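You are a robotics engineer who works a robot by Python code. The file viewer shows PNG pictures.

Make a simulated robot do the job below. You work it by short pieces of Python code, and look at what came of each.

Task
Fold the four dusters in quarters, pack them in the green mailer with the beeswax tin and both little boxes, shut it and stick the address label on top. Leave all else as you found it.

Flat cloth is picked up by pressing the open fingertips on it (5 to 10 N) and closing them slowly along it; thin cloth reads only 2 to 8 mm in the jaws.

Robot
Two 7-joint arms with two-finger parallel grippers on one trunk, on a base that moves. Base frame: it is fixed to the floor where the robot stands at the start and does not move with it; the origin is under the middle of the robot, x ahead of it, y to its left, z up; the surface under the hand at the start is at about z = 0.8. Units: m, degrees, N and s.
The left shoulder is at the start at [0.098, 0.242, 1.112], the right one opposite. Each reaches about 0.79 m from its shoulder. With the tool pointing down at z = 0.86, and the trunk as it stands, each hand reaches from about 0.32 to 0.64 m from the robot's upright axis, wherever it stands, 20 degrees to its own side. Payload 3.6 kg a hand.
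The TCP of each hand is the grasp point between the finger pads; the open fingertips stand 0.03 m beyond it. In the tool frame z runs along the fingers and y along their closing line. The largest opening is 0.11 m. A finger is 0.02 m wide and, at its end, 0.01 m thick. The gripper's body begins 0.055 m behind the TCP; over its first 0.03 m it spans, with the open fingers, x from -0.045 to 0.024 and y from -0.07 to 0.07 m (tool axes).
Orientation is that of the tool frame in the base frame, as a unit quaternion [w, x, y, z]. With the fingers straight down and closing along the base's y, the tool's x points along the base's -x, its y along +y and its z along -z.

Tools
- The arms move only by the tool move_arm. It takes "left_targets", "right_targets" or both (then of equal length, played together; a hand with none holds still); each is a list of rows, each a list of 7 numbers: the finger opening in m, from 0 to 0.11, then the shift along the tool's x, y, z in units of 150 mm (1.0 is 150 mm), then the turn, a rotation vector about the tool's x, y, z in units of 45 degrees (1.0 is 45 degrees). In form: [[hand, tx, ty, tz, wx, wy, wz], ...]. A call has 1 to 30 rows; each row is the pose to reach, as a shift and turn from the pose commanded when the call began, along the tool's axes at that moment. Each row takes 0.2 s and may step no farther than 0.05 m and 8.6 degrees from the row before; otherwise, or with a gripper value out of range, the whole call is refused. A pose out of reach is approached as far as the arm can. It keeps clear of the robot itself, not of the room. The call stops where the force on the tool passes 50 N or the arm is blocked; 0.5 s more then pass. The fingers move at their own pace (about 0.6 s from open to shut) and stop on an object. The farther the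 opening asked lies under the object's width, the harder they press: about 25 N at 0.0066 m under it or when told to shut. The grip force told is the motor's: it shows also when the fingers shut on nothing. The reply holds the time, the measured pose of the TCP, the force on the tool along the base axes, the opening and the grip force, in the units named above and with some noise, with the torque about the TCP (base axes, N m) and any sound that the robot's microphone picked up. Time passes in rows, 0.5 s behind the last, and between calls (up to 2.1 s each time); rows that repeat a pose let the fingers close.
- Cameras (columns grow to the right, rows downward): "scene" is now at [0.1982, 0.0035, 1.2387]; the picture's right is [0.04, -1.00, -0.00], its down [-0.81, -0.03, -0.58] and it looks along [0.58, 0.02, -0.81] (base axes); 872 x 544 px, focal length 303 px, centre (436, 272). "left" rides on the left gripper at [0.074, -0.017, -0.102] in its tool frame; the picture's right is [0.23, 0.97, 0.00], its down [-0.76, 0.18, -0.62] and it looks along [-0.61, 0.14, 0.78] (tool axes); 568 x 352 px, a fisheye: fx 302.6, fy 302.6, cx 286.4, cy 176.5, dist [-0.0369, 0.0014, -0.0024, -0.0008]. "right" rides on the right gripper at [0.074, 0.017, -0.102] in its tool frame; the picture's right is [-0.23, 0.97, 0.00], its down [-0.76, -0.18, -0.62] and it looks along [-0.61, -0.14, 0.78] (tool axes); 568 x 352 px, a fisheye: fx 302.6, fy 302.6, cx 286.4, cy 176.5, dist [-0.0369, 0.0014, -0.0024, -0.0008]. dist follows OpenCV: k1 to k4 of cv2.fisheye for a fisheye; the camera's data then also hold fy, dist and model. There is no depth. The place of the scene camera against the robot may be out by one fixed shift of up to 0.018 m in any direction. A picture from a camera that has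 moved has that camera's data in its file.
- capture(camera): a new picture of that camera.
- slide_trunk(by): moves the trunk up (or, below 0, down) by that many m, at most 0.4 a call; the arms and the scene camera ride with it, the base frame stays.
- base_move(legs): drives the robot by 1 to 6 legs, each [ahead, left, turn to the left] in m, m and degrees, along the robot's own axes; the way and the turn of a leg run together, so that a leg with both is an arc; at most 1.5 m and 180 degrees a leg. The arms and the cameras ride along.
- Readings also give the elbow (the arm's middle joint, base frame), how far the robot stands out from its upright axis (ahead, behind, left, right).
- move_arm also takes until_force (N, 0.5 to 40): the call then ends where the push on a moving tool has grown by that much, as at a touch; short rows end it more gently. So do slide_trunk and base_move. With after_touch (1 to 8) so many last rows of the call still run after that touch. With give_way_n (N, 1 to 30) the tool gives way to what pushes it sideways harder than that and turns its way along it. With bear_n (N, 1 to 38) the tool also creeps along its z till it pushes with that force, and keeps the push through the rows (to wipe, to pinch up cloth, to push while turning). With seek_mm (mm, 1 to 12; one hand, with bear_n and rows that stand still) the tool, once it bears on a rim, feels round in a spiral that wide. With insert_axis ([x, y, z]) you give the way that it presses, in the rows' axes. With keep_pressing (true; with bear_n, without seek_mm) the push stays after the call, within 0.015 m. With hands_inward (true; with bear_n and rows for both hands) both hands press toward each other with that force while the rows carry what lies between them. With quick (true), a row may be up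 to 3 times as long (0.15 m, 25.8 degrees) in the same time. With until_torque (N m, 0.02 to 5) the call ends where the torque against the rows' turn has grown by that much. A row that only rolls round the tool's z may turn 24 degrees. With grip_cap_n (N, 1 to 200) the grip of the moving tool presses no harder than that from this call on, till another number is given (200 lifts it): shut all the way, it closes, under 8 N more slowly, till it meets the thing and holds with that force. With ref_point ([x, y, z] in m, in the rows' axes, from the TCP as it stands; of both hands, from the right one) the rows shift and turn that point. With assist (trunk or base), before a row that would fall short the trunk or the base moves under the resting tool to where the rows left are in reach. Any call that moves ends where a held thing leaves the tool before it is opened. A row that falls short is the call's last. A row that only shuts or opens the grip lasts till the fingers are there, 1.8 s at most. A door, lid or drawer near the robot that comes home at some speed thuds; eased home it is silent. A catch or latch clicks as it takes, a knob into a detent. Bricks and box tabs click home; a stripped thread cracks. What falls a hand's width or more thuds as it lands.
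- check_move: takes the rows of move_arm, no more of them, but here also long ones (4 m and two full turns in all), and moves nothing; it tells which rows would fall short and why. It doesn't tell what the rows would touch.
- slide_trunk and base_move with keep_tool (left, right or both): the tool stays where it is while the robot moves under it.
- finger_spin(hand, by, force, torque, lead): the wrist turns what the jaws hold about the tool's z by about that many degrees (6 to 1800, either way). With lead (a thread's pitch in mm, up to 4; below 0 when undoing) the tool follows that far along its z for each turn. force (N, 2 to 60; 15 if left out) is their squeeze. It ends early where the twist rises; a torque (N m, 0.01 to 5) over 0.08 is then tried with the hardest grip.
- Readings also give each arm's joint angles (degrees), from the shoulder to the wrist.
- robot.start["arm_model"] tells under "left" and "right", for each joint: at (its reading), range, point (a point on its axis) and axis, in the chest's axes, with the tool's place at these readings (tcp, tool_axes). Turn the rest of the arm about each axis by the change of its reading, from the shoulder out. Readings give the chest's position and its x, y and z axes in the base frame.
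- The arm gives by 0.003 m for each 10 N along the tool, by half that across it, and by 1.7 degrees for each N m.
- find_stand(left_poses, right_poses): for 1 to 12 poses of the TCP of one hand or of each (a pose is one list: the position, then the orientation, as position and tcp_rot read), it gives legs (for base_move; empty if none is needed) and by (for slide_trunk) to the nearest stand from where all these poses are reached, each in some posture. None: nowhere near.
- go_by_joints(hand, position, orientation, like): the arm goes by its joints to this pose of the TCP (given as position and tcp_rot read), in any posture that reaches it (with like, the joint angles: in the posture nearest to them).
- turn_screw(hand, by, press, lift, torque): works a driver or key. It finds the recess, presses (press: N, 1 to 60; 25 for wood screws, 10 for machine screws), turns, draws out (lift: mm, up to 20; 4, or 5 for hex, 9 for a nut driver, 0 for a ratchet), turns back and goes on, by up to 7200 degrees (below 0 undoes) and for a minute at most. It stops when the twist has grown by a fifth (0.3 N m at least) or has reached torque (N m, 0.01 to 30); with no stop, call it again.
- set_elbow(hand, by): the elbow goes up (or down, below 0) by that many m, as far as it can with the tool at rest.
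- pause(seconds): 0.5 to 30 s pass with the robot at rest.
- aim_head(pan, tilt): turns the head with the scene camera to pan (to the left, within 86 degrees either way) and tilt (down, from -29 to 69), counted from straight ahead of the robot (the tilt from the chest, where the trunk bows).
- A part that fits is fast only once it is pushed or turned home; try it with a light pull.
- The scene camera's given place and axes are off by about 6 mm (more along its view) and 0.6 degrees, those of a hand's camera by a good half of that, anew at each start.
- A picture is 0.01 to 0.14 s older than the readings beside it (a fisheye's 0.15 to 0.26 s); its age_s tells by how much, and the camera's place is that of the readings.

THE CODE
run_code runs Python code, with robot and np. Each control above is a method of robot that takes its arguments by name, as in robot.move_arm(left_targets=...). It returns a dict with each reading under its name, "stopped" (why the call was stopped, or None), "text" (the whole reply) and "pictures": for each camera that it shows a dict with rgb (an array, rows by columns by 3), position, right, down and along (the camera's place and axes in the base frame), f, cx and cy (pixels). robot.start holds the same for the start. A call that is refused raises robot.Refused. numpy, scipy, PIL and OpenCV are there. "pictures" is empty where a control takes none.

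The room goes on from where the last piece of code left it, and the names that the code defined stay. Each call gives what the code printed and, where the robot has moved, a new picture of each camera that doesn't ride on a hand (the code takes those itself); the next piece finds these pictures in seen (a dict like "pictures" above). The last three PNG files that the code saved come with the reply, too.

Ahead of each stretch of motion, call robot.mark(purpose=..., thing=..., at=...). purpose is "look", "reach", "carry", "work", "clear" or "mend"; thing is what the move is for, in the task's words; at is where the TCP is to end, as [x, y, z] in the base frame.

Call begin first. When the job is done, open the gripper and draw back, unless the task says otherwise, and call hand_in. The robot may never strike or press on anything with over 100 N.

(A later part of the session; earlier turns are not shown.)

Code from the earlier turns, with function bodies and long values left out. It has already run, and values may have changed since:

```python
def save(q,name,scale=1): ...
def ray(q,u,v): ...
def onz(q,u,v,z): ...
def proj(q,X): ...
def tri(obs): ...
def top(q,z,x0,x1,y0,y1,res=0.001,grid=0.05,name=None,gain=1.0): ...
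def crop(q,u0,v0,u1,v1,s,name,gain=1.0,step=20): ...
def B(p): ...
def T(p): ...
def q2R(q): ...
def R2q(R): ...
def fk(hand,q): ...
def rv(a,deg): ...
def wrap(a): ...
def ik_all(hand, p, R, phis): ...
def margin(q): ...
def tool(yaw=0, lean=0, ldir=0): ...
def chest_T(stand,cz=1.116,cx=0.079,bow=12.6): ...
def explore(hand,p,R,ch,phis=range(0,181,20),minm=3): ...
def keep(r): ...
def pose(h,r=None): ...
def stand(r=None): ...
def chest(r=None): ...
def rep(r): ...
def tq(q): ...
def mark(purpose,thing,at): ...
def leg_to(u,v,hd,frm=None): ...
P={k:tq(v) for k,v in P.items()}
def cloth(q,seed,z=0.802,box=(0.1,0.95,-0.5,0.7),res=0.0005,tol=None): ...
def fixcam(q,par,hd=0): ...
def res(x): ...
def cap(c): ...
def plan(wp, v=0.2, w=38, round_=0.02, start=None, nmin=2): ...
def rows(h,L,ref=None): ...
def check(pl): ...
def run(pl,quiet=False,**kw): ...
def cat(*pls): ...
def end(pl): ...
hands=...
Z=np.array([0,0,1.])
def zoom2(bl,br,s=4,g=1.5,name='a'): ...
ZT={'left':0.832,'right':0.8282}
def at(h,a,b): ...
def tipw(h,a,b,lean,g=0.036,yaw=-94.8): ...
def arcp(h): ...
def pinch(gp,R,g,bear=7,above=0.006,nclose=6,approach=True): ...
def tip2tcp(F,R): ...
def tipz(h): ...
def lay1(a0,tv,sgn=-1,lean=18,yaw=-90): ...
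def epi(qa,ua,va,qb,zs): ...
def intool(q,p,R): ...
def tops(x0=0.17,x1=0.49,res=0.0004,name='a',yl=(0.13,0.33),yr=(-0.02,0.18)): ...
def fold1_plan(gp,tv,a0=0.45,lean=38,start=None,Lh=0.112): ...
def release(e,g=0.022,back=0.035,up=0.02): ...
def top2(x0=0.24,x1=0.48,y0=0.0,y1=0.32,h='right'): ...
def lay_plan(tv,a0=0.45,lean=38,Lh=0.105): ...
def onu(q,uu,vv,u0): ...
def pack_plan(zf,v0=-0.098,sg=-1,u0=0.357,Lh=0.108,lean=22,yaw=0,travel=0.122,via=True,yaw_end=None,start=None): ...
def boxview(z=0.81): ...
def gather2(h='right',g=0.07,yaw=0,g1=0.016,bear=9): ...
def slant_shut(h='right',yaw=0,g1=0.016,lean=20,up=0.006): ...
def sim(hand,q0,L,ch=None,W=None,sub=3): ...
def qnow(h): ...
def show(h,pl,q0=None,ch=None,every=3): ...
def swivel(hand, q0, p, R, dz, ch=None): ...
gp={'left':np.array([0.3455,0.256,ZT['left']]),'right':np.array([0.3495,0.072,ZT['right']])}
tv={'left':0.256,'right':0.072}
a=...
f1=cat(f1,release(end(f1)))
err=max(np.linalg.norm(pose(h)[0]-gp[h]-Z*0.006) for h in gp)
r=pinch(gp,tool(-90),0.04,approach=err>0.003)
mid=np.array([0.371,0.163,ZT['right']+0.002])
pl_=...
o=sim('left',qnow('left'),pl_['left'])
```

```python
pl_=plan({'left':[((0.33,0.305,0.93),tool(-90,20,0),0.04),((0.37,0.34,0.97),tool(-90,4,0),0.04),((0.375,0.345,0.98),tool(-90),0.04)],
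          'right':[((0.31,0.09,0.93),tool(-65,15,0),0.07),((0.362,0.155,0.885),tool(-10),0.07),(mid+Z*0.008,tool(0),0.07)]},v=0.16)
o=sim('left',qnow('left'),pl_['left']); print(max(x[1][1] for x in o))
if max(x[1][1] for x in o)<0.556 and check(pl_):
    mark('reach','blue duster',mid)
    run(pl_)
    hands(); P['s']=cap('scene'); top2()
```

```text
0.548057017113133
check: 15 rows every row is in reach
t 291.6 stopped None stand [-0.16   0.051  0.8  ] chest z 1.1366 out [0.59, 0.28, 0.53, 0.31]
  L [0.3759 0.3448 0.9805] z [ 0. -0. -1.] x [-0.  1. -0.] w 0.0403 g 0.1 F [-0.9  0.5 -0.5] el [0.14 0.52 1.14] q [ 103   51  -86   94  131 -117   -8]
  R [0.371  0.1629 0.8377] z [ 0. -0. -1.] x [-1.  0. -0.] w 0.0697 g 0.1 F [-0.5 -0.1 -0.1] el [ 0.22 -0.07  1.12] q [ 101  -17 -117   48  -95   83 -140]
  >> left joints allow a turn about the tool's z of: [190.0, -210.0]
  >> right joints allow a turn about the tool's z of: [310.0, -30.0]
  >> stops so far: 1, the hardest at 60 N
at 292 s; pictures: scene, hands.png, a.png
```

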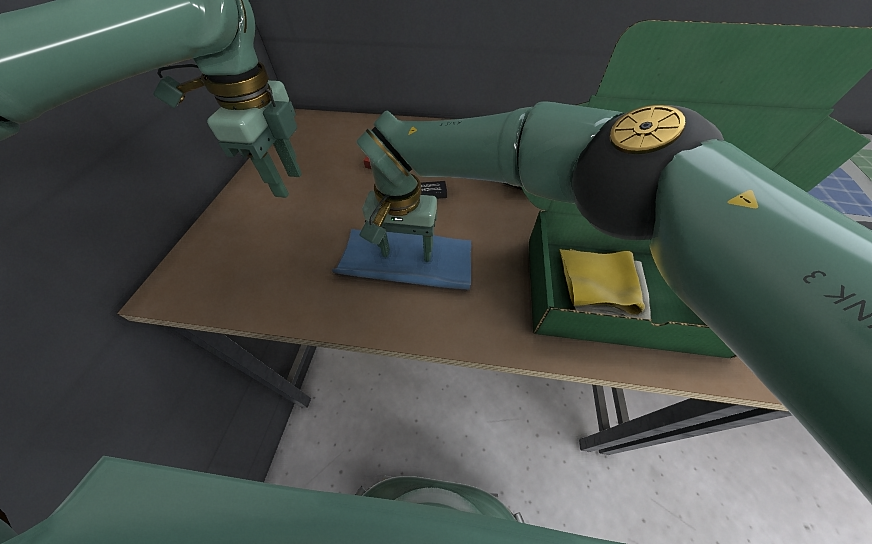

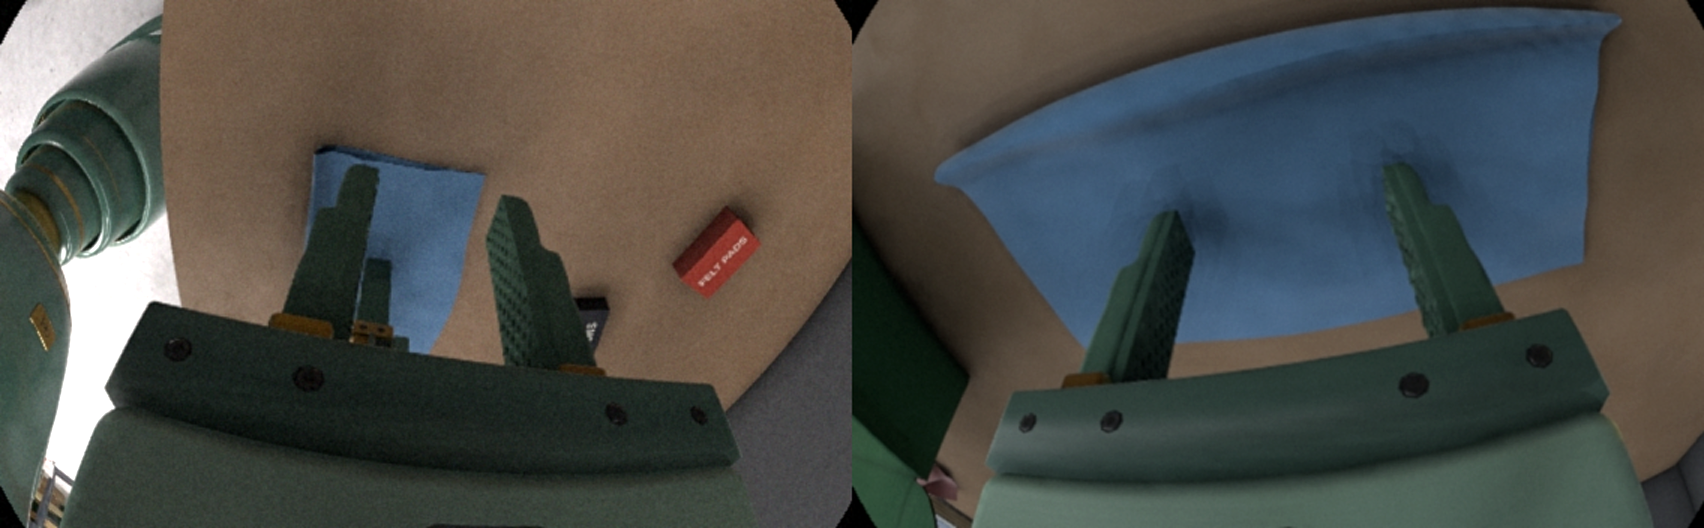

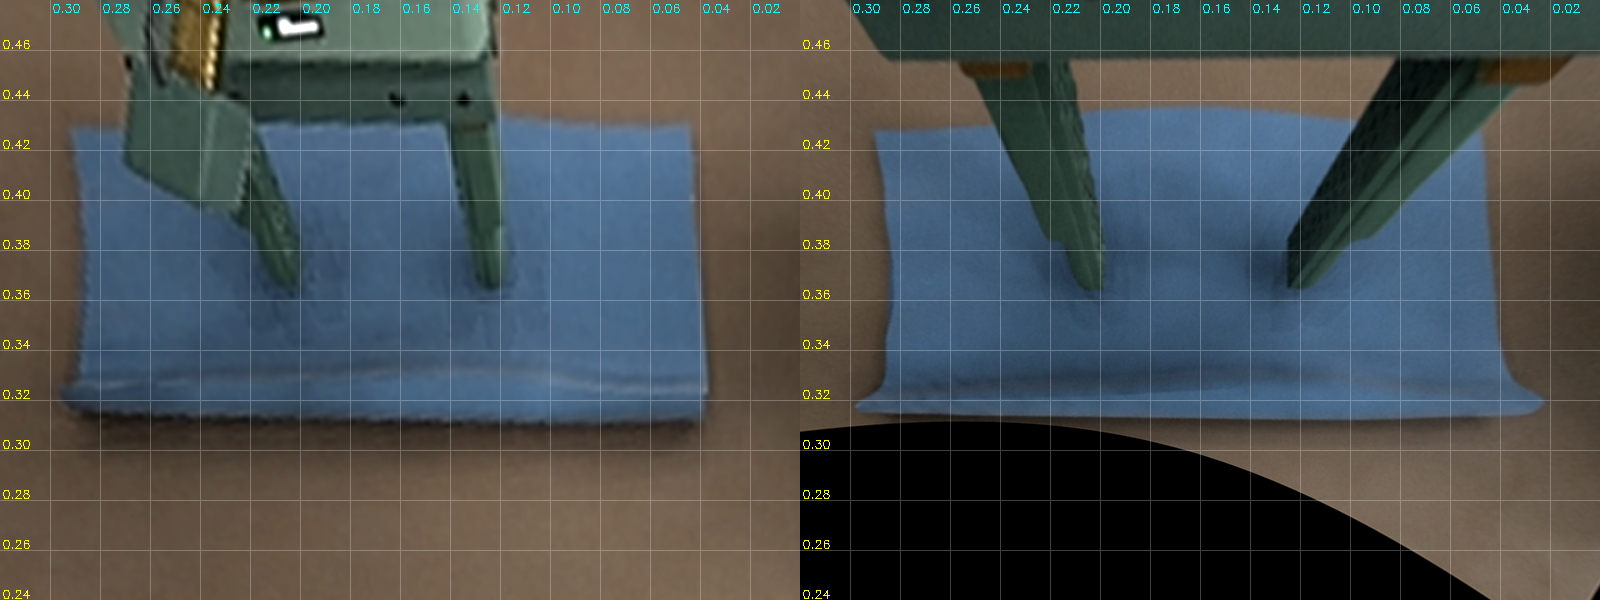

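```python
def slant_shut(h='right',yaw=0,g1=0.016,lean=20,up=0.0068,n=1):
    p,R=pose(h); R1=tool(yaw,lean,90+yaw); F=np.array([p[0],p[1],tipz(h)+up]); p1=tip2tcp(F,R1)
    pl=plan({h:[(p1,R1,g1)]},v=0.1)
    pl[h]+= [(p1,R1,0.0)]*n
    return run(pl)
mark('work','blue duster',mid)
r=gather2()
r=slant_shut()
hands(); P['s']=cap('scene'); top2()
```

```text
t 295.8 stopped None stand [-0.16   0.051  0.8  ] chest z 1.1367 out [0.59, 0.28, 0.53, 0.31]
  L [0.3748 0.345  0.981 ] z [ 0.01 -0.   -1.  ] x [-0.  1. -0.] w 0.0403 g 0.2 F [-1.   0.8 -0.3] el [0.14 0.52 1.14] q [ 103   51  -86   94  131 -117   -8]
  R [0.3711 0.1637 0.83  ] z [ 0.01 -0.   -1.  ] x [-1.   -0.   -0.01] w 0.0161 g 3.3 F [0.3 0.  9. ] el [ 0.22 -0.07  1.11] q [ 100  -18 -118   48  -96   82 -140]
  >> right joints allow a turn about the tool's z of: [310.0, -30.0]
  >> stops so far: 1, the hardest at 60 N
t 297.7 stopped None stand [-0.16   0.051  0.8  ] chest z 1.1367 out [0.59, 0.28, 0.53, 0.3]
  L [0.3749 0.3449 0.9811] z [ 0.01 -0.   -1.  ] x [-0.  1. -0.] w 0.0403 g 0.1 F [-1.1  0.6 -0.3] el [0.14 0.52 1.14] q [ 103   51  -86   94  131 -117   -8]
  R [0.371  0.152  0.8316] z [-0.01  0.35 -0.94] x [-1.    0.    0.01] w 0.0039 g 8.3 F [-1.1 -0.9  6. ] el [ 0.24 -0.16  1.1 ] q [  97    0 -108   67  -95   62 -133]
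  >> right joints allow a turn about the tool's z of: [310.0, -40.0]
  >> stops so far: 1, the hardest at 60 N
at 298 s; pictures: scene, hands.png, a.png
```

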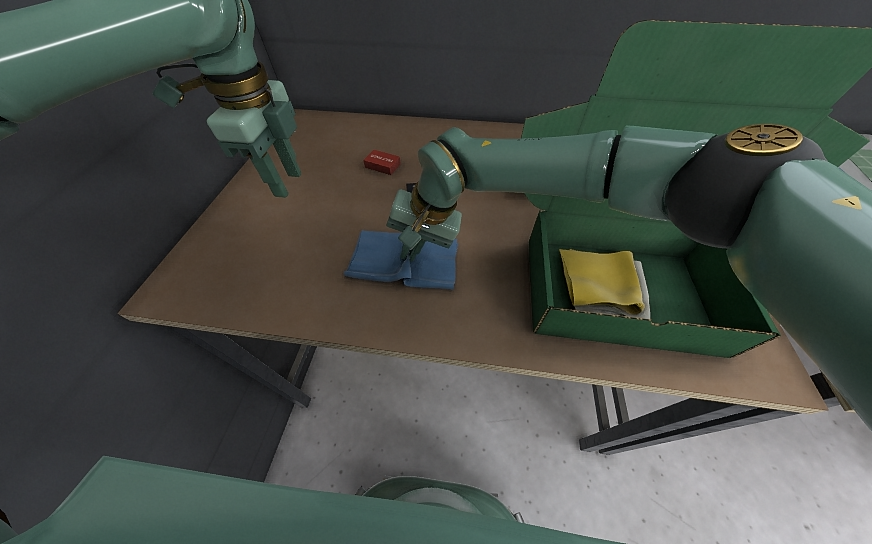

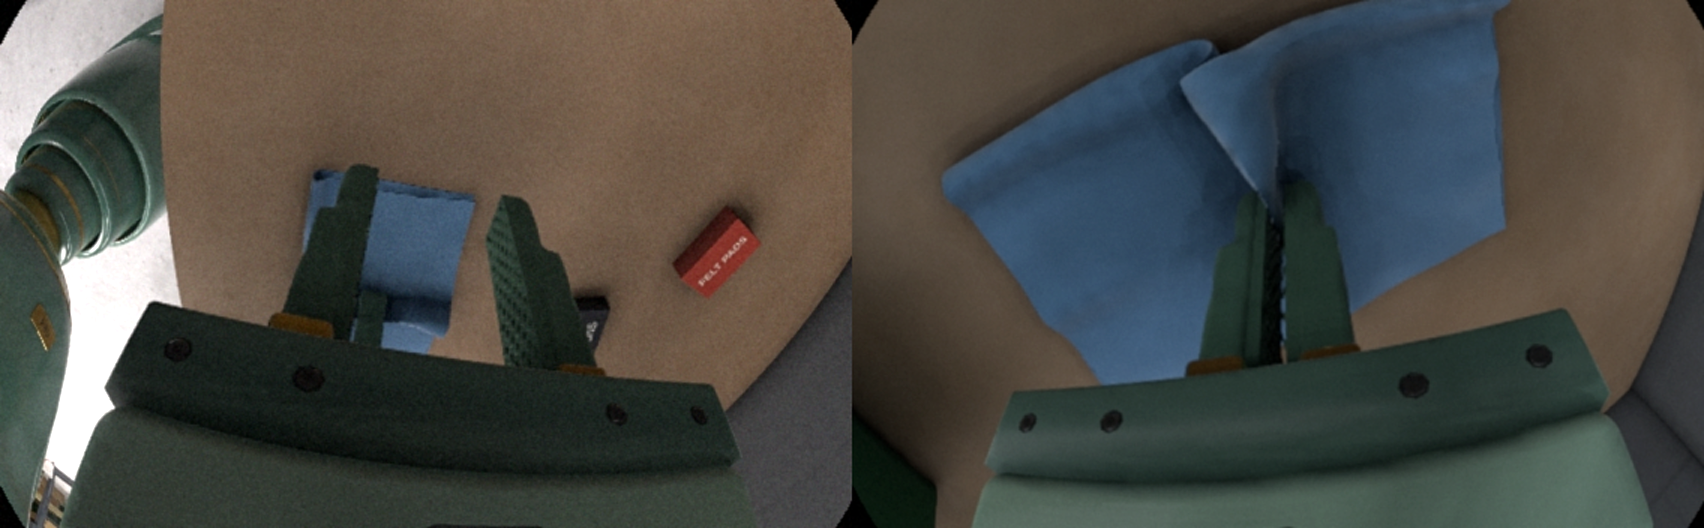

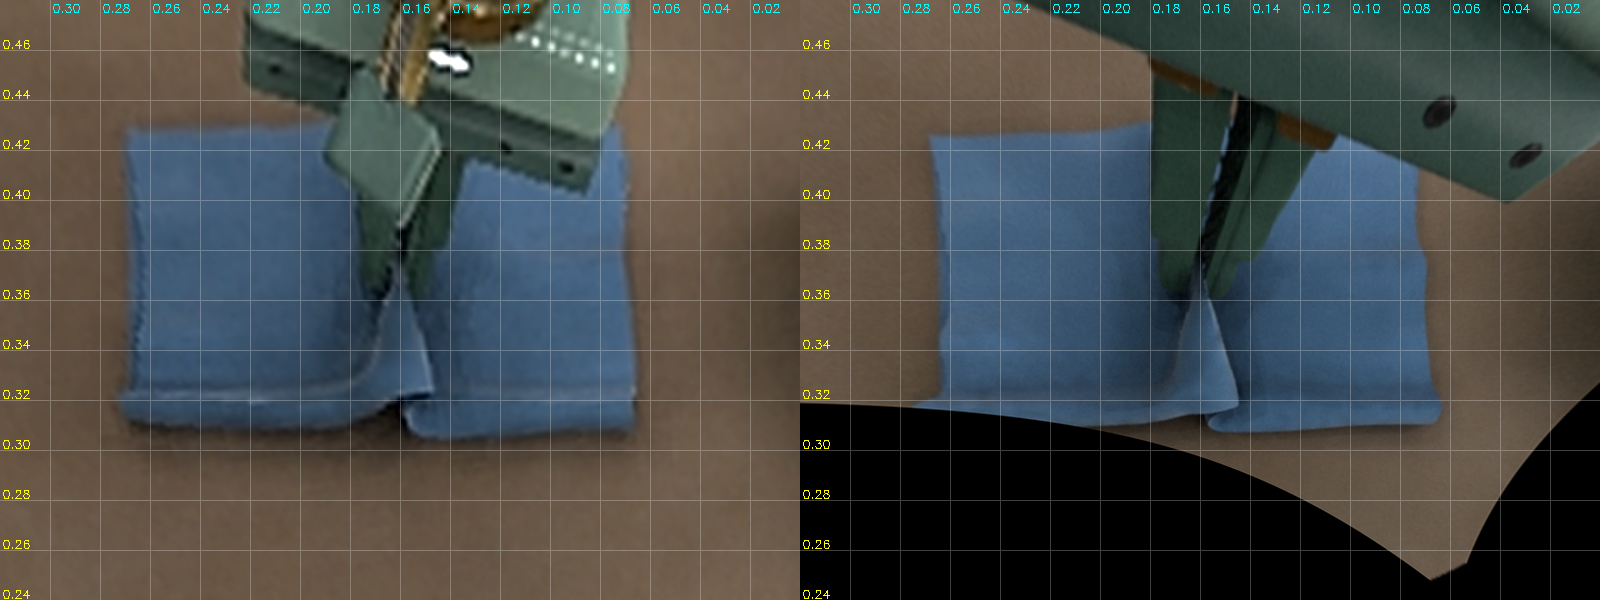

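```python
p,R=pose('right'); F=p+R[:,2]*0.03
R1=tool(0,18,90)
pa=plan({'right':[(tip2tcp(F+[0,0,0.012],R1),R1,0)]},v=0.06)
pb=plan({'right':[((0.369,0.163,0.90),tool(0,8,90),0),((0.365,0.155,0.97),tool(0),0),((0.355,0.09,1.025),tool(0),0)]},v=0.14,start=end(pa))
mark('carry','blue duster',(0.355,0.09,1.025))
r=run(cat(pa,pb))
hands(); P['s']=cap('scene')
q=P['s']; c=proj(q,np.array([0.355,0.09,0.94]))
crop(q,int(c[0])-90,int(c[1])-90,int(c[0])+90,int(c[1])+90,5,'a')
```

```text
t 300.8 stopped None stand [-0.16   0.051  0.8  ] chest z 1.1366 out [0.59, 0.28, 0.53, 0.3]
  L [0.3754 0.3452 0.9805] z [ 0. -0. -1.] x [-0.  1. -0.] w 0.0403 g 0.0 F [-0.9  0.8 -0.3] el [0.14 0.52 1.14] q [ 103   51  -86   94  131 -117   -8]
  R [0.3552 0.0913 1.0227] z [-0. -0. -1.] x [-1.  0.  0.] w 0.0036 g 7.8 F [-0.1  0.   0.1] el [ 0.22 -0.16  1.25] q [ 126    1 -110   75  -90   95 -141]
  >> right joints allow a turn about the tool's z of: [310.0, -30.0]
  >> stops so far: 1, the hardest at 60 N
at 301 s; pictures: scene, hands.png, a.png
```

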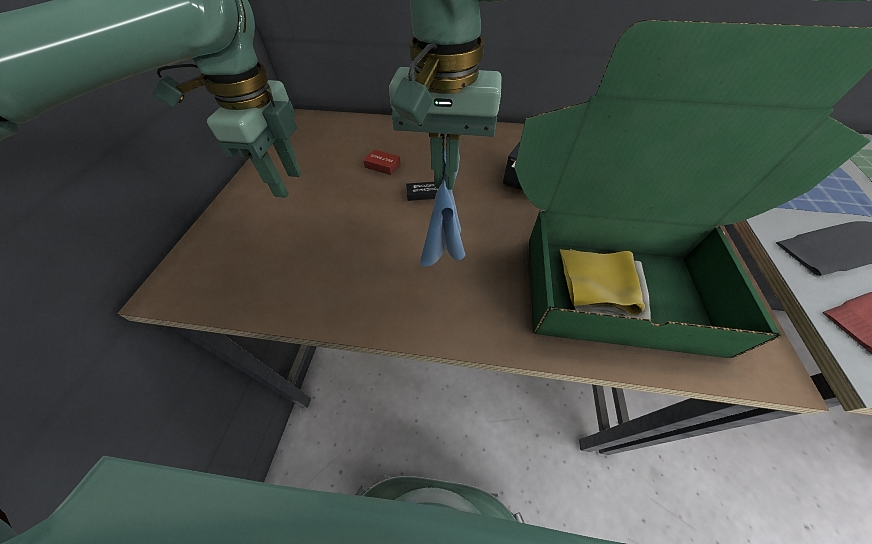

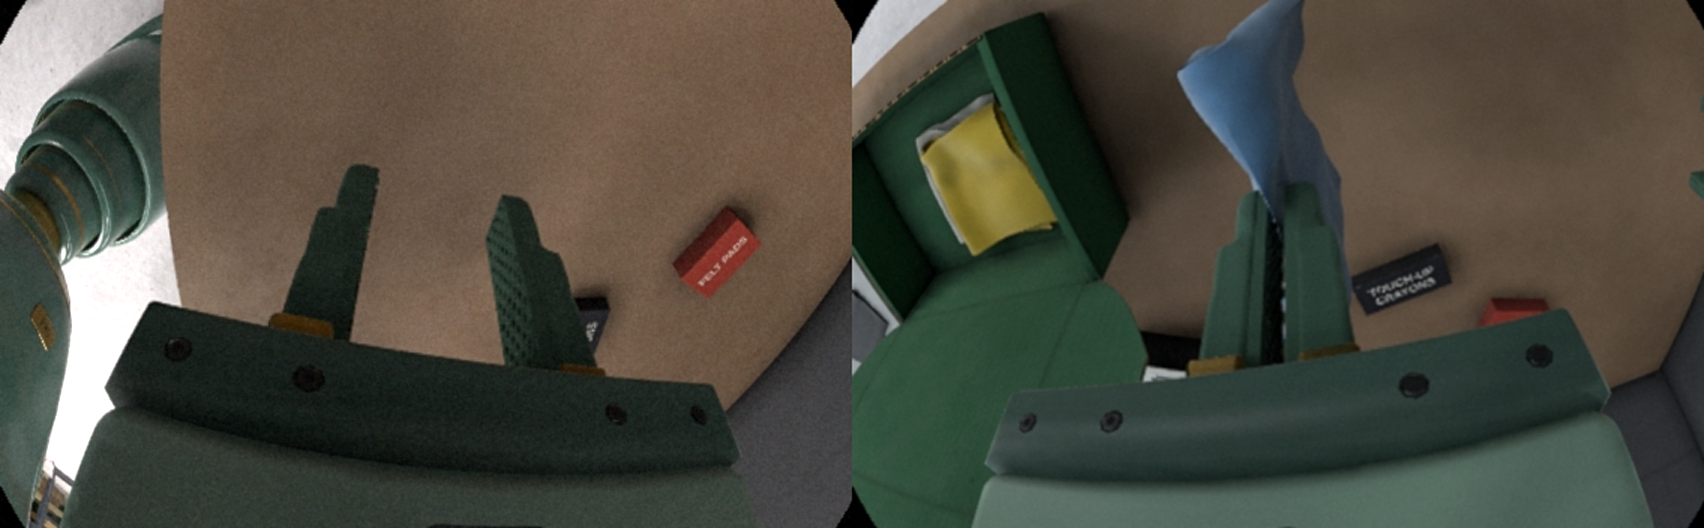

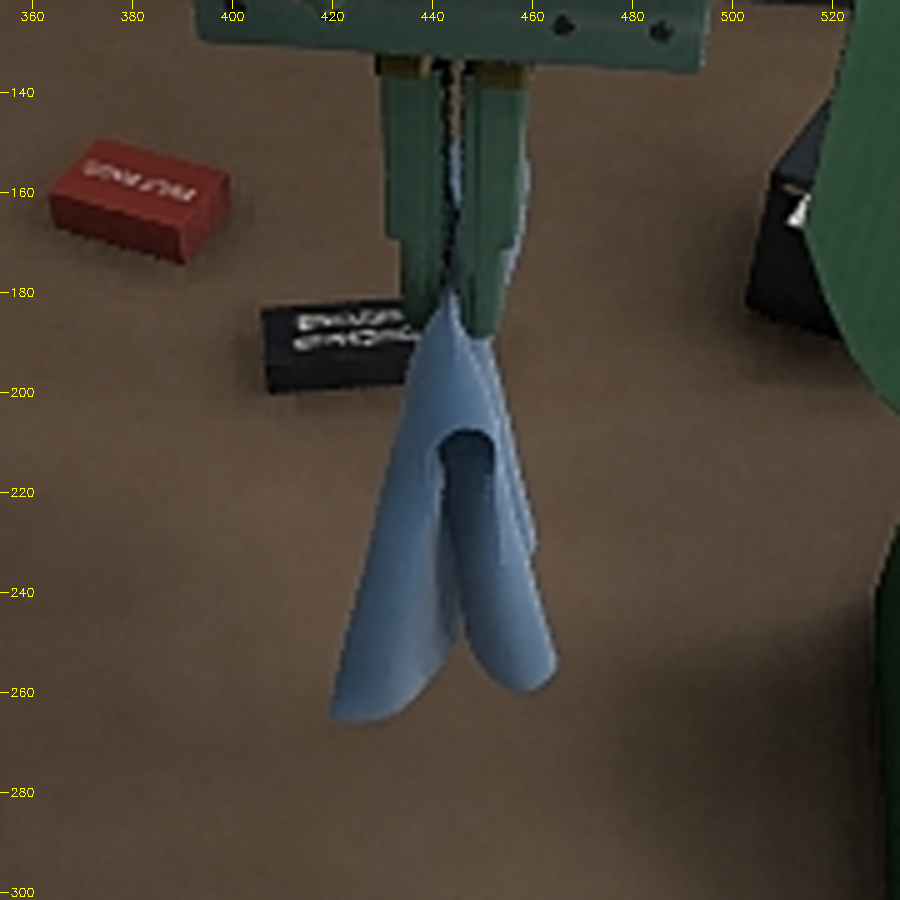

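```python
pl_=pack_plan(0.825,v0=-0.098,u0=0.353,Lh=0.112,lean=26,yaw_end=-7,travel=0.128)
e=end(pl_)
rl=release(e,g=0.02,back=0.04,up=0.012)
if check(cat(pl_,rl)):
    mark('carry','blue duster',e['right'][0])
    r=run(pl_)
hands(); P['s']=cap('scene'); boxview(0.835)
```

```text
check: 23 rows every row is in reach
t 305.6 stopped None stand [-0.16   0.051  0.8  ] chest z 1.1383 out [0.59, 0.28, 0.53, 0.57]
  L [0.3753 0.3449 0.9807] z [ 0. -0. -1.] x [-0.  1. -0.] w 0.0403 g 0.0 F [-1.   0.8 -0.3] el [0.14 0.52 1.14] q [ 103   51  -86   94  130 -117   -8]
  R [ 0.3542 -0.2393  0.866 ] z [ 0.    0.43 -0.9 ] x [-0.99  0.11  0.05] w 0.0036 g 7.3 F [-0.3 -0.1 -0.1] el [ 0.11 -0.45  1.14] q [ 106   61 -114   94  -82   67 -170]
  >> right joints allow a turn about the tool's z of: [350.0, 0.0]
  >> stops so far: 1, the hardest at 60 N
at 306 s; pictures: scene, hands.png, a.png
```

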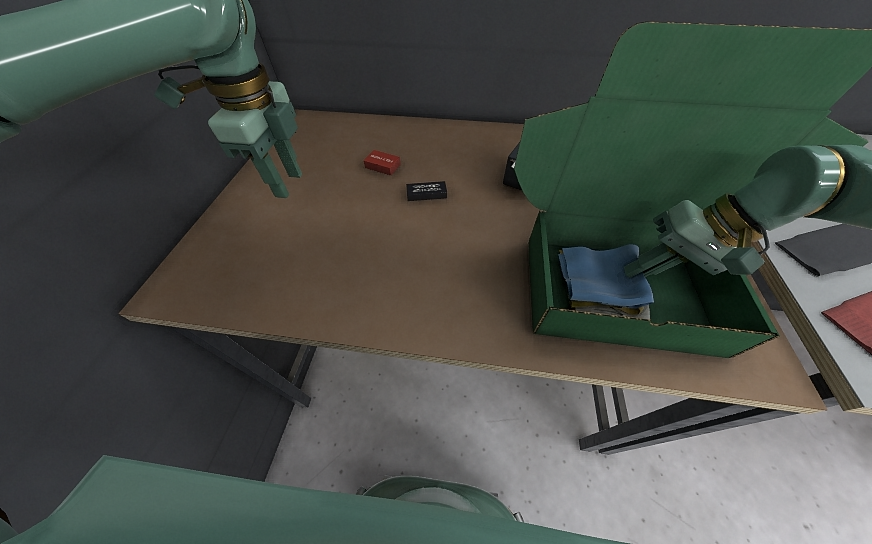

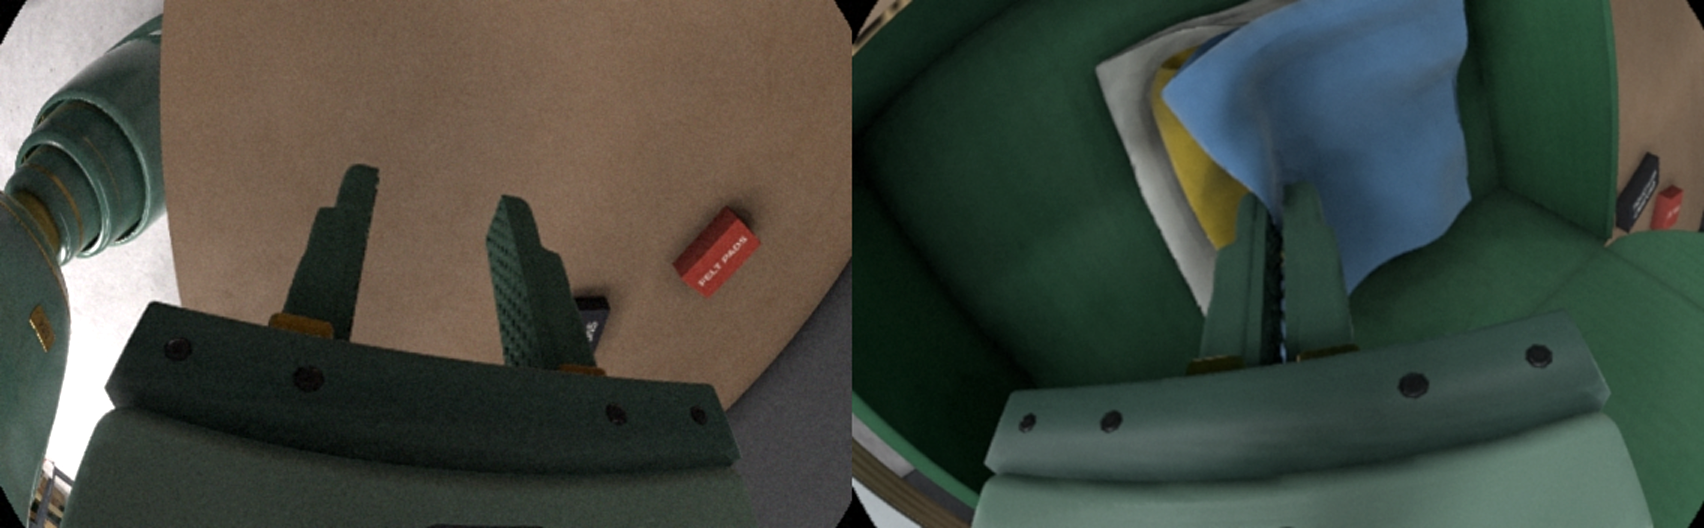

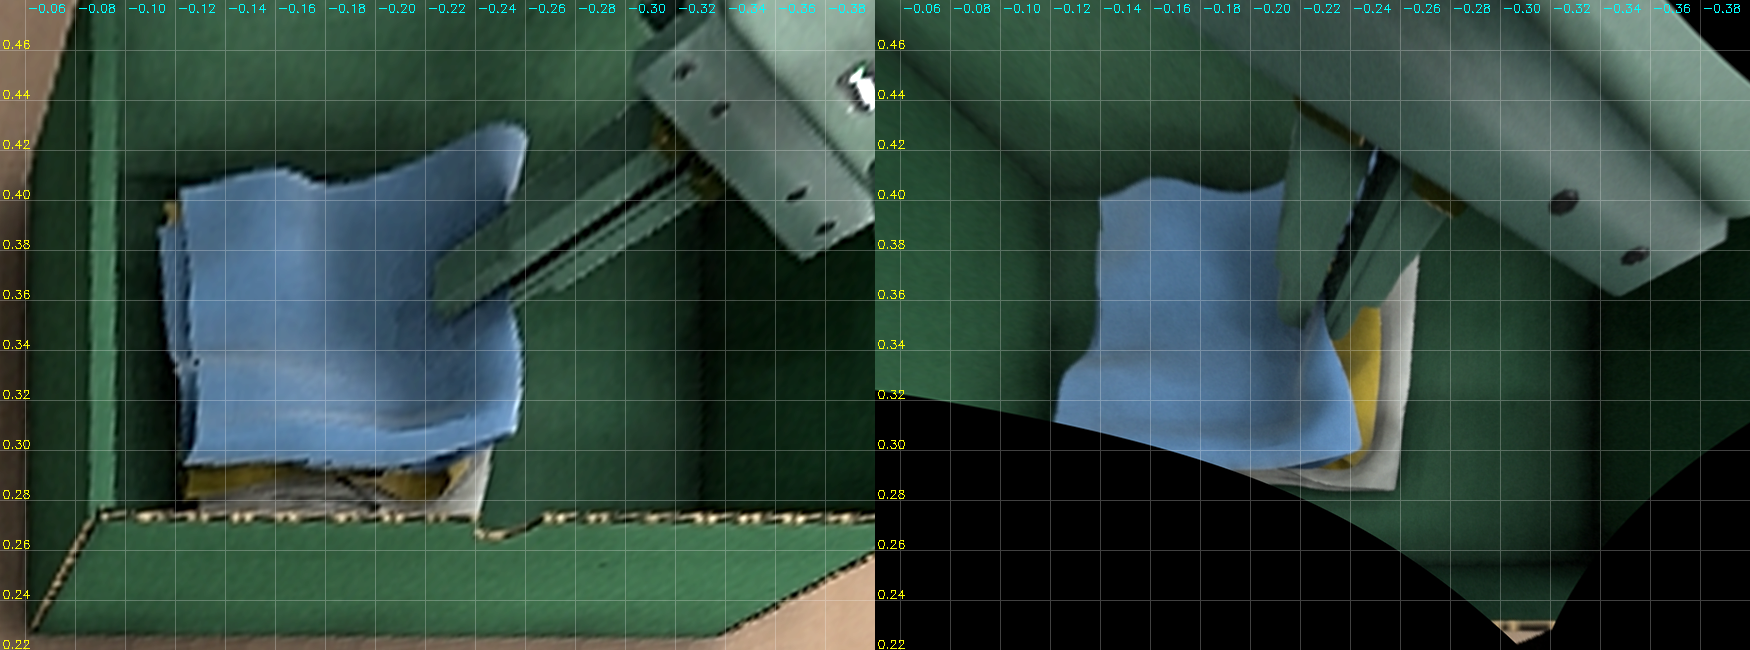

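```python
pl1=rl
pl2=plan({'right':[((0.335,-0.25,0.97),tool(-15,12,90),0.04),((0.31,-0.24,1.02),tool(-35),0.06)]},v=0.2,start=end(pl1))
pl_=cat(pl1,pl2)
if check(pl_):
    mark('clear','blue duster',(0.31,-0.24,1.02))
    r=run(pl_)
hands(); P['s']=cap('scene'); boxview(0.84)
q=P['s']
for uv in [(581,440),(583,450),(600,430),(622,425),(305,405),(310,398),(826,409),(845,409)]:
    print(uv,np.round(onz(q,*uv,0.0),3),np.round(onz(q,*uv,0.8),3))
crop(q,520,340,872,544,4,'b',1.3)
```

```text
check: 11 rows every row is in reach
t 308.3 stopped None stand [-0.16   0.051  0.8  ] chest z 1.1369 out [0.59, 0.28, 0.53, 0.57]
  L [0.3751 0.3446 0.9808] z [ 0. -0. -1.] x [-0.  1. -0.] w 0.0403 g 0.1 F [-1.   0.7 -0.5] el [0.14 0.52 1.14] q [ 103   51  -86   94  131 -117   -8]
  R [ 0.3099 -0.2406  1.02  ] z [ 0.    0.01 -1.  ] x [-0.82  0.57  0.  ] w 0.0598 g 0.0 F [-0.1 -0.4 -0.1] el [ 0.1  -0.44  1.23] q [ 136   58 -120  111 -104  102 -128]
  >> right joints allow a turn about the tool's z of: [330.0, -40.0]
  >> stops so far: 1, the hardest at 60 N
(581, 440) [ 0.236 -0.443  0.   ] [ 0.097 -0.126  0.8  ]
(583, 450) [ 0.204 -0.446  0.   ] [ 0.085 -0.127  0.8  ]
(600, 430) [ 0.279 -0.517  0.   ] [ 0.112 -0.154  0.8  ]
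(622, 425) [ 0.307 -0.602  0.   ] [ 0.123 -0.184  0.8  ]
(305, 405) [0.215 0.603 0.   ] [0.089 0.255 0.8  ]
(310, 398) [0.242 0.594 0.   ] [0.099 0.252 0.8  ]
(826, 409) [ 0.47  -1.388  0.   ] [ 0.182 -0.471  0.8  ]
(845, 409) [ 0.479 -1.46   0.   ] [ 0.186 -0.497  0.8  ]
at 308 s; pictures: scene, hands.png, a.png, b.png
```

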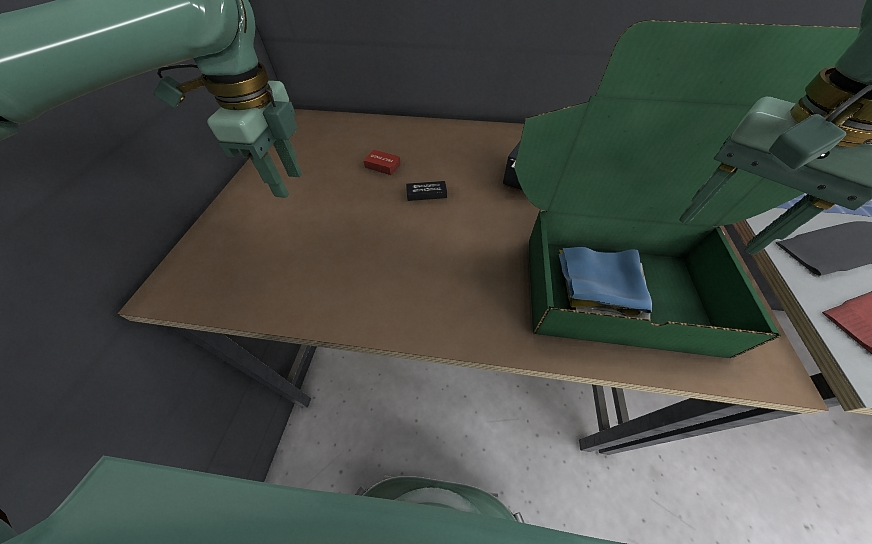

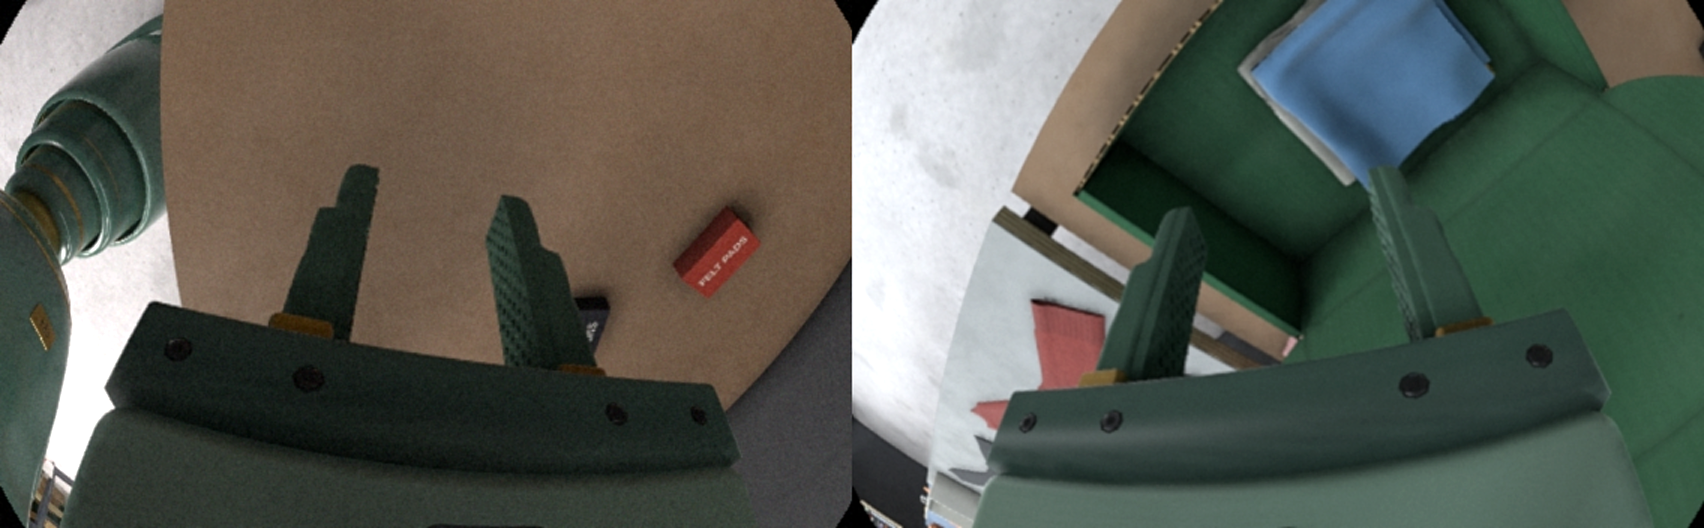

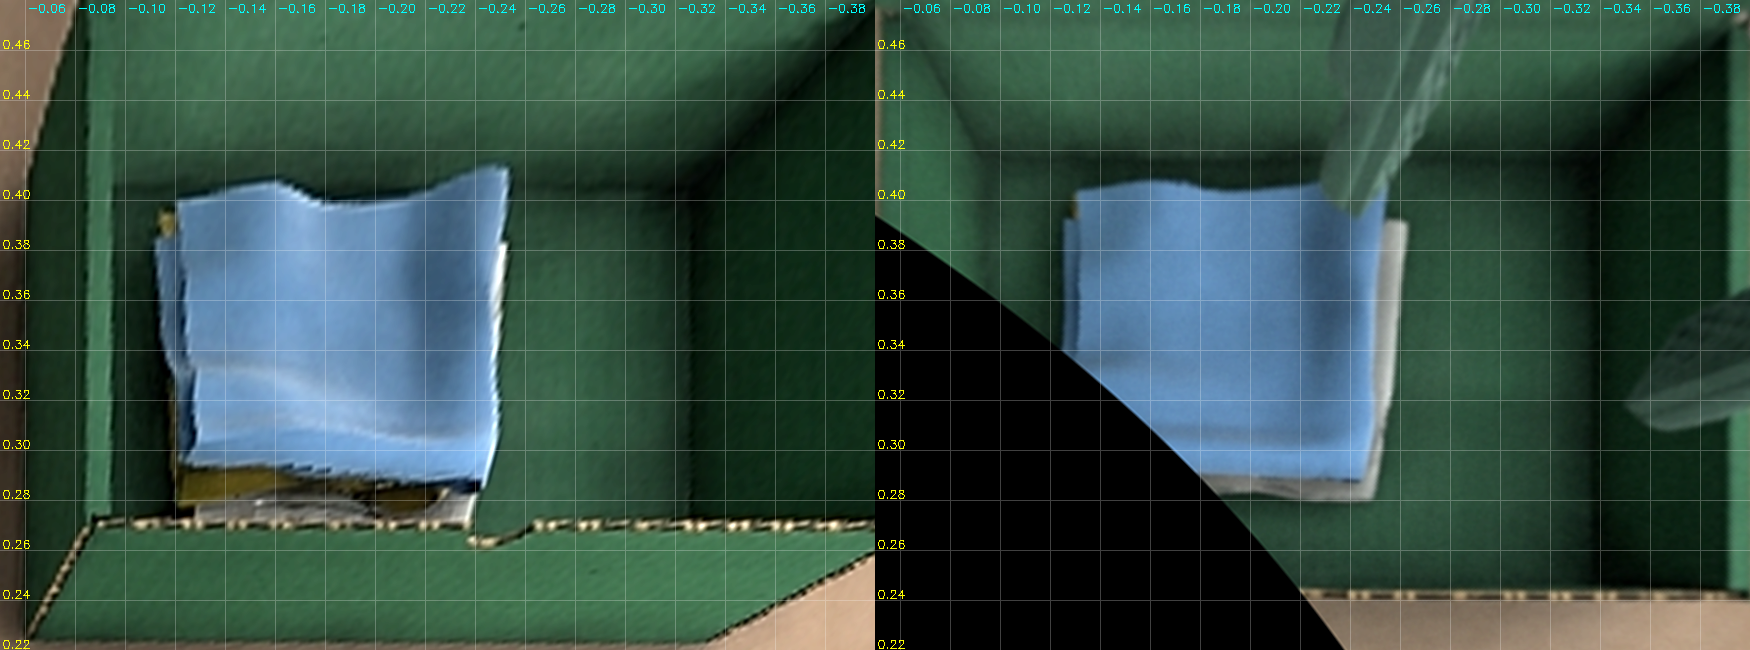

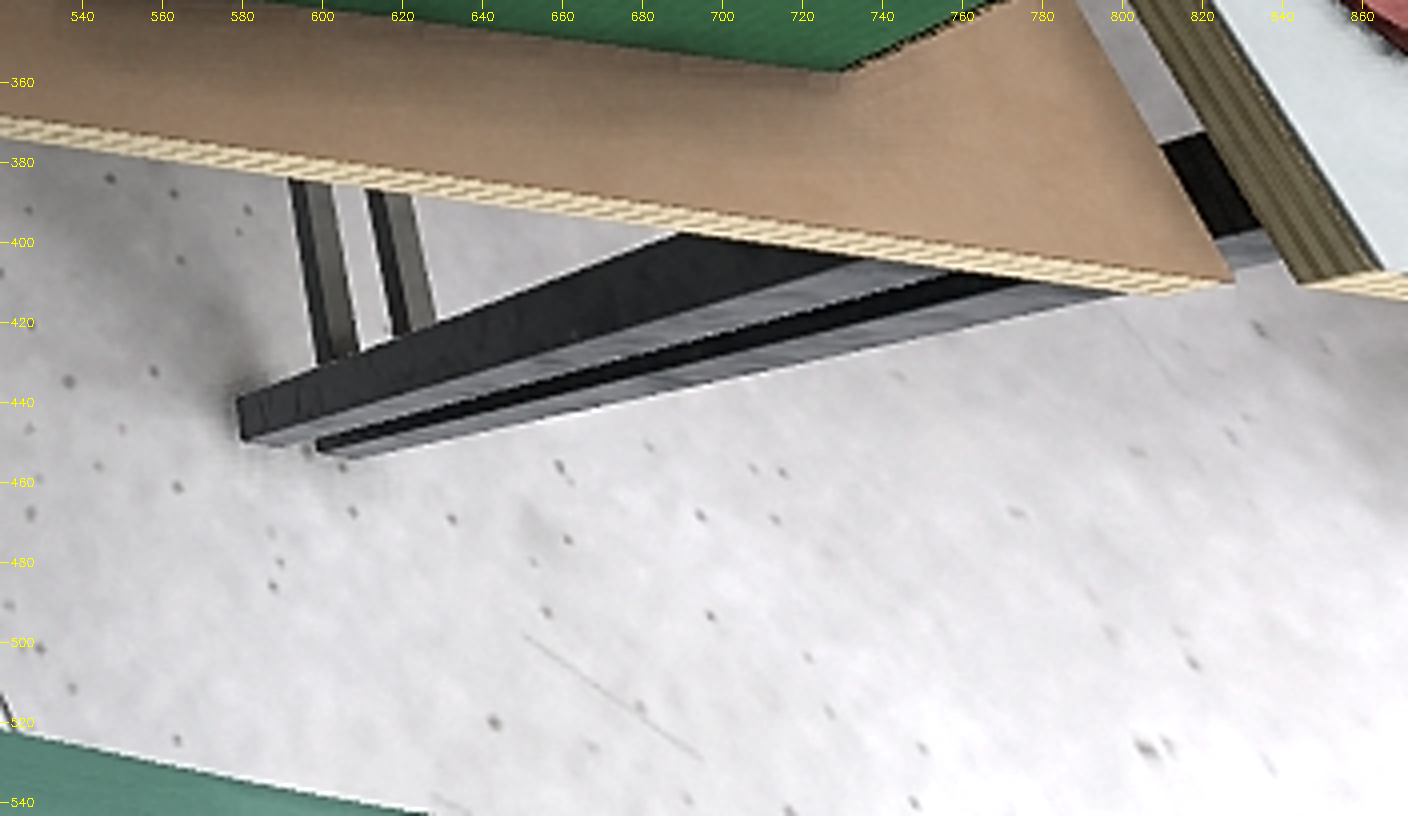

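```python
def boxd(p,lo,hi): return np.linalg.norm(np.maximum(0,np.maximum(np.array(lo)-p,p-np.array(hi))),axis=-1)
OBST={'lid':((0.438,-0.37,0.80),(0.444,-0.07,1.165)),'flaps':((0.438,-0.447,0.89),(0.444,0.007,1.06)),'tray':((0.243,-0.37,0.8),(0.44,-0.07,0.888)),
      'disp':((0.555,-0.155,0.8),(0.73,-0.015,0.875)),'wallL':((-2,0.635,0),(2,1,3)),'wallB':((0.915,-3,0),(1.2,1,3))}
def spheres(hand,q,ch,w=0.06):
    Rc,pc=ch; pp,RR,pts,ax=fk(hand,q); pts=pts@Rc.T+pc; p=Rc@pp+pc; R=Rc@RR; S=[]
    for a,b,r,n in [(pts[1],pts[3],0.06,'upper'),(pts[3],pts[5],0.05,'fore'),(pts[5],pts[6],0.045,'wrist')]:
        S+=[(a+(b-a)*s,r,n) for s in np.linspace(0,1,12)]
    for x in (-0.035,0.014):
        for y in (-0.062,-0.03,0,0.03,0.062):
            for z in (-0.065,-0.09,-0.115): S.append((p+R@[x,y,z],0.012,'body'))
    S.append((p+R@[0.082,0.017 if hand=='right' else -0.017,-0.112],0.03,'cam'))
    for y in (-1,1):
        for z in (0.024,0.0,-0.02,-0.04): S.append((p+R@[0,y*(w/2+0.007),z],0.011,'finger'))
    return S
def clear(hand,q,ch,w=0.06,obst=None,skip=()):
    S=[s for s in spheres(hand,q,ch,w) if s[2] not in skip]; C=np.array([s[0] for s in S]); r=np.array([s[1] for s in S]); best=(9,'','')
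    for k,(lo,hi) in (OBST if obst is None else obst).items():
        d=boxd(C,lo,hi)-r; i=d.argmin()
        if d[i]<best[0]: best=(round(float(d[i]),3),k,S[i][2])
    return best
def chest_at(st):
    Rc,pc=chest(); s0=stand(); Rz=rv([0,0,1],st[2]-s0[2])
    return Rz@Rc, Rz@(pc-[s0[0],s0[1],0])+[st[0],st[1],0]
def along_leg(lg,s,frm=None):
    s0=stand() if frm is None else np.array(frm); th=np.radians(lg[2])*s; d=np.array(lg[:2])*s
    if abs(th)>1e-5: a,b=np.sin(th)/th,(1-np.cos(th))/th; d=np.array([[a,-b],[b,a]])@d
    d=rv([0,0,1],s0[2])[:2,:2]@d; return np.array([s0[0]+d[0],s0[1]+d[1],s0[2]+lg[2]*s])
def pose_at(h,q,ch):
    pp,RR,_,_=fk(h,q); return ch[0]@pp+ch[1],ch[0]@RR
for st in [(-0.115,-0.45,20),(-0.115,-0.52,20),(-0.115,-0.58,25),(-0.115,-0.5,28)]:
    lg=leg_to(*st); print(st,[min(clear(h,qnow(h),chest_at(along_leg(lg,s))) for s in np.linspace(0,1,21)) for h in ['left','right']])
    ch=chest_at(st); p0,R0_=pose_at('right',qnow('right'),ch); print('  start',np.round(p0,3))
    for tg in [(0.577,-0.384),(0.52,-0.36),(0.64,-0.34)]:
        Rg=tool(-15,12,35)
        pl=plan({'right':[((0.53,-0.53,1.0),tool(-15),0.06),((tg[0],tg[1]-0.03,0.96),Rg,0.06),((tg[0],tg[1],0.835),Rg,0.06)]},start={'right':(p0,R0_,0.06)})
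        o=sim('right',qnow('right'),pl['right'],ch)
        print('   ',tg,min(clear('right',x[0],ch) for x in o),'err',round(max(x[2] for x in o),3),np.round(o[-1][0]).astype(int),np.round(o[-1][1],2))
```

```text
(-0.115, -0.45, 20) [(0.056, 'wallL', 'upper'), (0.014, 'flaps', 'body')]
  start [ 0.424 -0.571  1.02 ]
    (0.577, -0.384) (-0.001, 'flaps', 'fore') err 0.0 [  99   19 -111   55 -103   70 -128] [ 0.36 -0.61  1.11]
    (0.52, -0.36) (-0.04, 'flaps', 'fore') err 0.0 [ 101   21 -112   71 -109   69 -111] [ 0.36 -0.62  1.12]
    (0.64, -0.34) (-0.011, 'flaps', 'fore') err 0.067 [  99    0 -111   13  -94   84 -157] [ 0.34 -0.52  1.11]
(-0.115, -0.52, 20) [(0.056, 'wallL', 'upper'), (0.02, 'flaps', 'body')]
  start [ 0.424 -0.641  1.02 ]
    (0.577, -0.384) (-0.011, 'flaps', 'fore') err 0.0 [  95    2 -110   32 -100   74 -136] [ 0.34 -0.6   1.09]
    (0.52, -0.36) (-0.044, 'flaps', 'fore') err 0.0 [  99    7 -111   54 -106   72 -116] [ 0.35 -0.62  1.11]
    (0.64, -0.34) (0.005, 'flaps', 'fore') err 0.095 [ 100   -5 -112   14  -94   85 -152] [ 0.32 -0.56  1.11]
(-0.115, -0.58, 25) [(0.056, 'wallL', 'upper'), (0.021, 'flaps', 'body')]
  start [ 0.433 -0.654  1.02 ]
    (0.577, -0.384) (-0.023, 'flaps', 'fore') err 0.001 [  92   -7 -109   10  -97   78 -144] [ 0.31 -0.58  1.07]
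    (0.52, -0.36) (-0.044, 'flaps', 'fore') err 0.0 [  98    3 -111   45 -105   73 -117] [ 0.35 -0.62  1.1 ]
    (0.64, -0.34) (0.023, 'flaps', 'cam') err 0.135 [ 103   -4 -113   10  -94   93 -155] [ 0.33 -0.59  1.13]
(-0.115, -0.5, 28) [(0.056, 'wallL', 'upper'), (0.01, 'lid', 'body')]
  start [ 0.436 -0.545  1.02 ]
    (0.577, -0.384) (0.005, 'flaps', 'cam') err 0.0 [ 100   25 -112   60 -104   69 -120] [ 0.39 -0.63  1.12]
    (0.52, -0.36) (-0.033, 'flaps', 'fore') err 0.0 [ 102   26 -113   74 -111   69 -105] [ 0.39 -0.63  1.13]
    (0.64, -0.34) (-0.031, 'flaps', 'fore') err 0.03 [  95    3 -110   11  -94   80 -153] [ 0.35 -0.52  1.09]
at 308 s; pictures: none, as the robot has not moved
```

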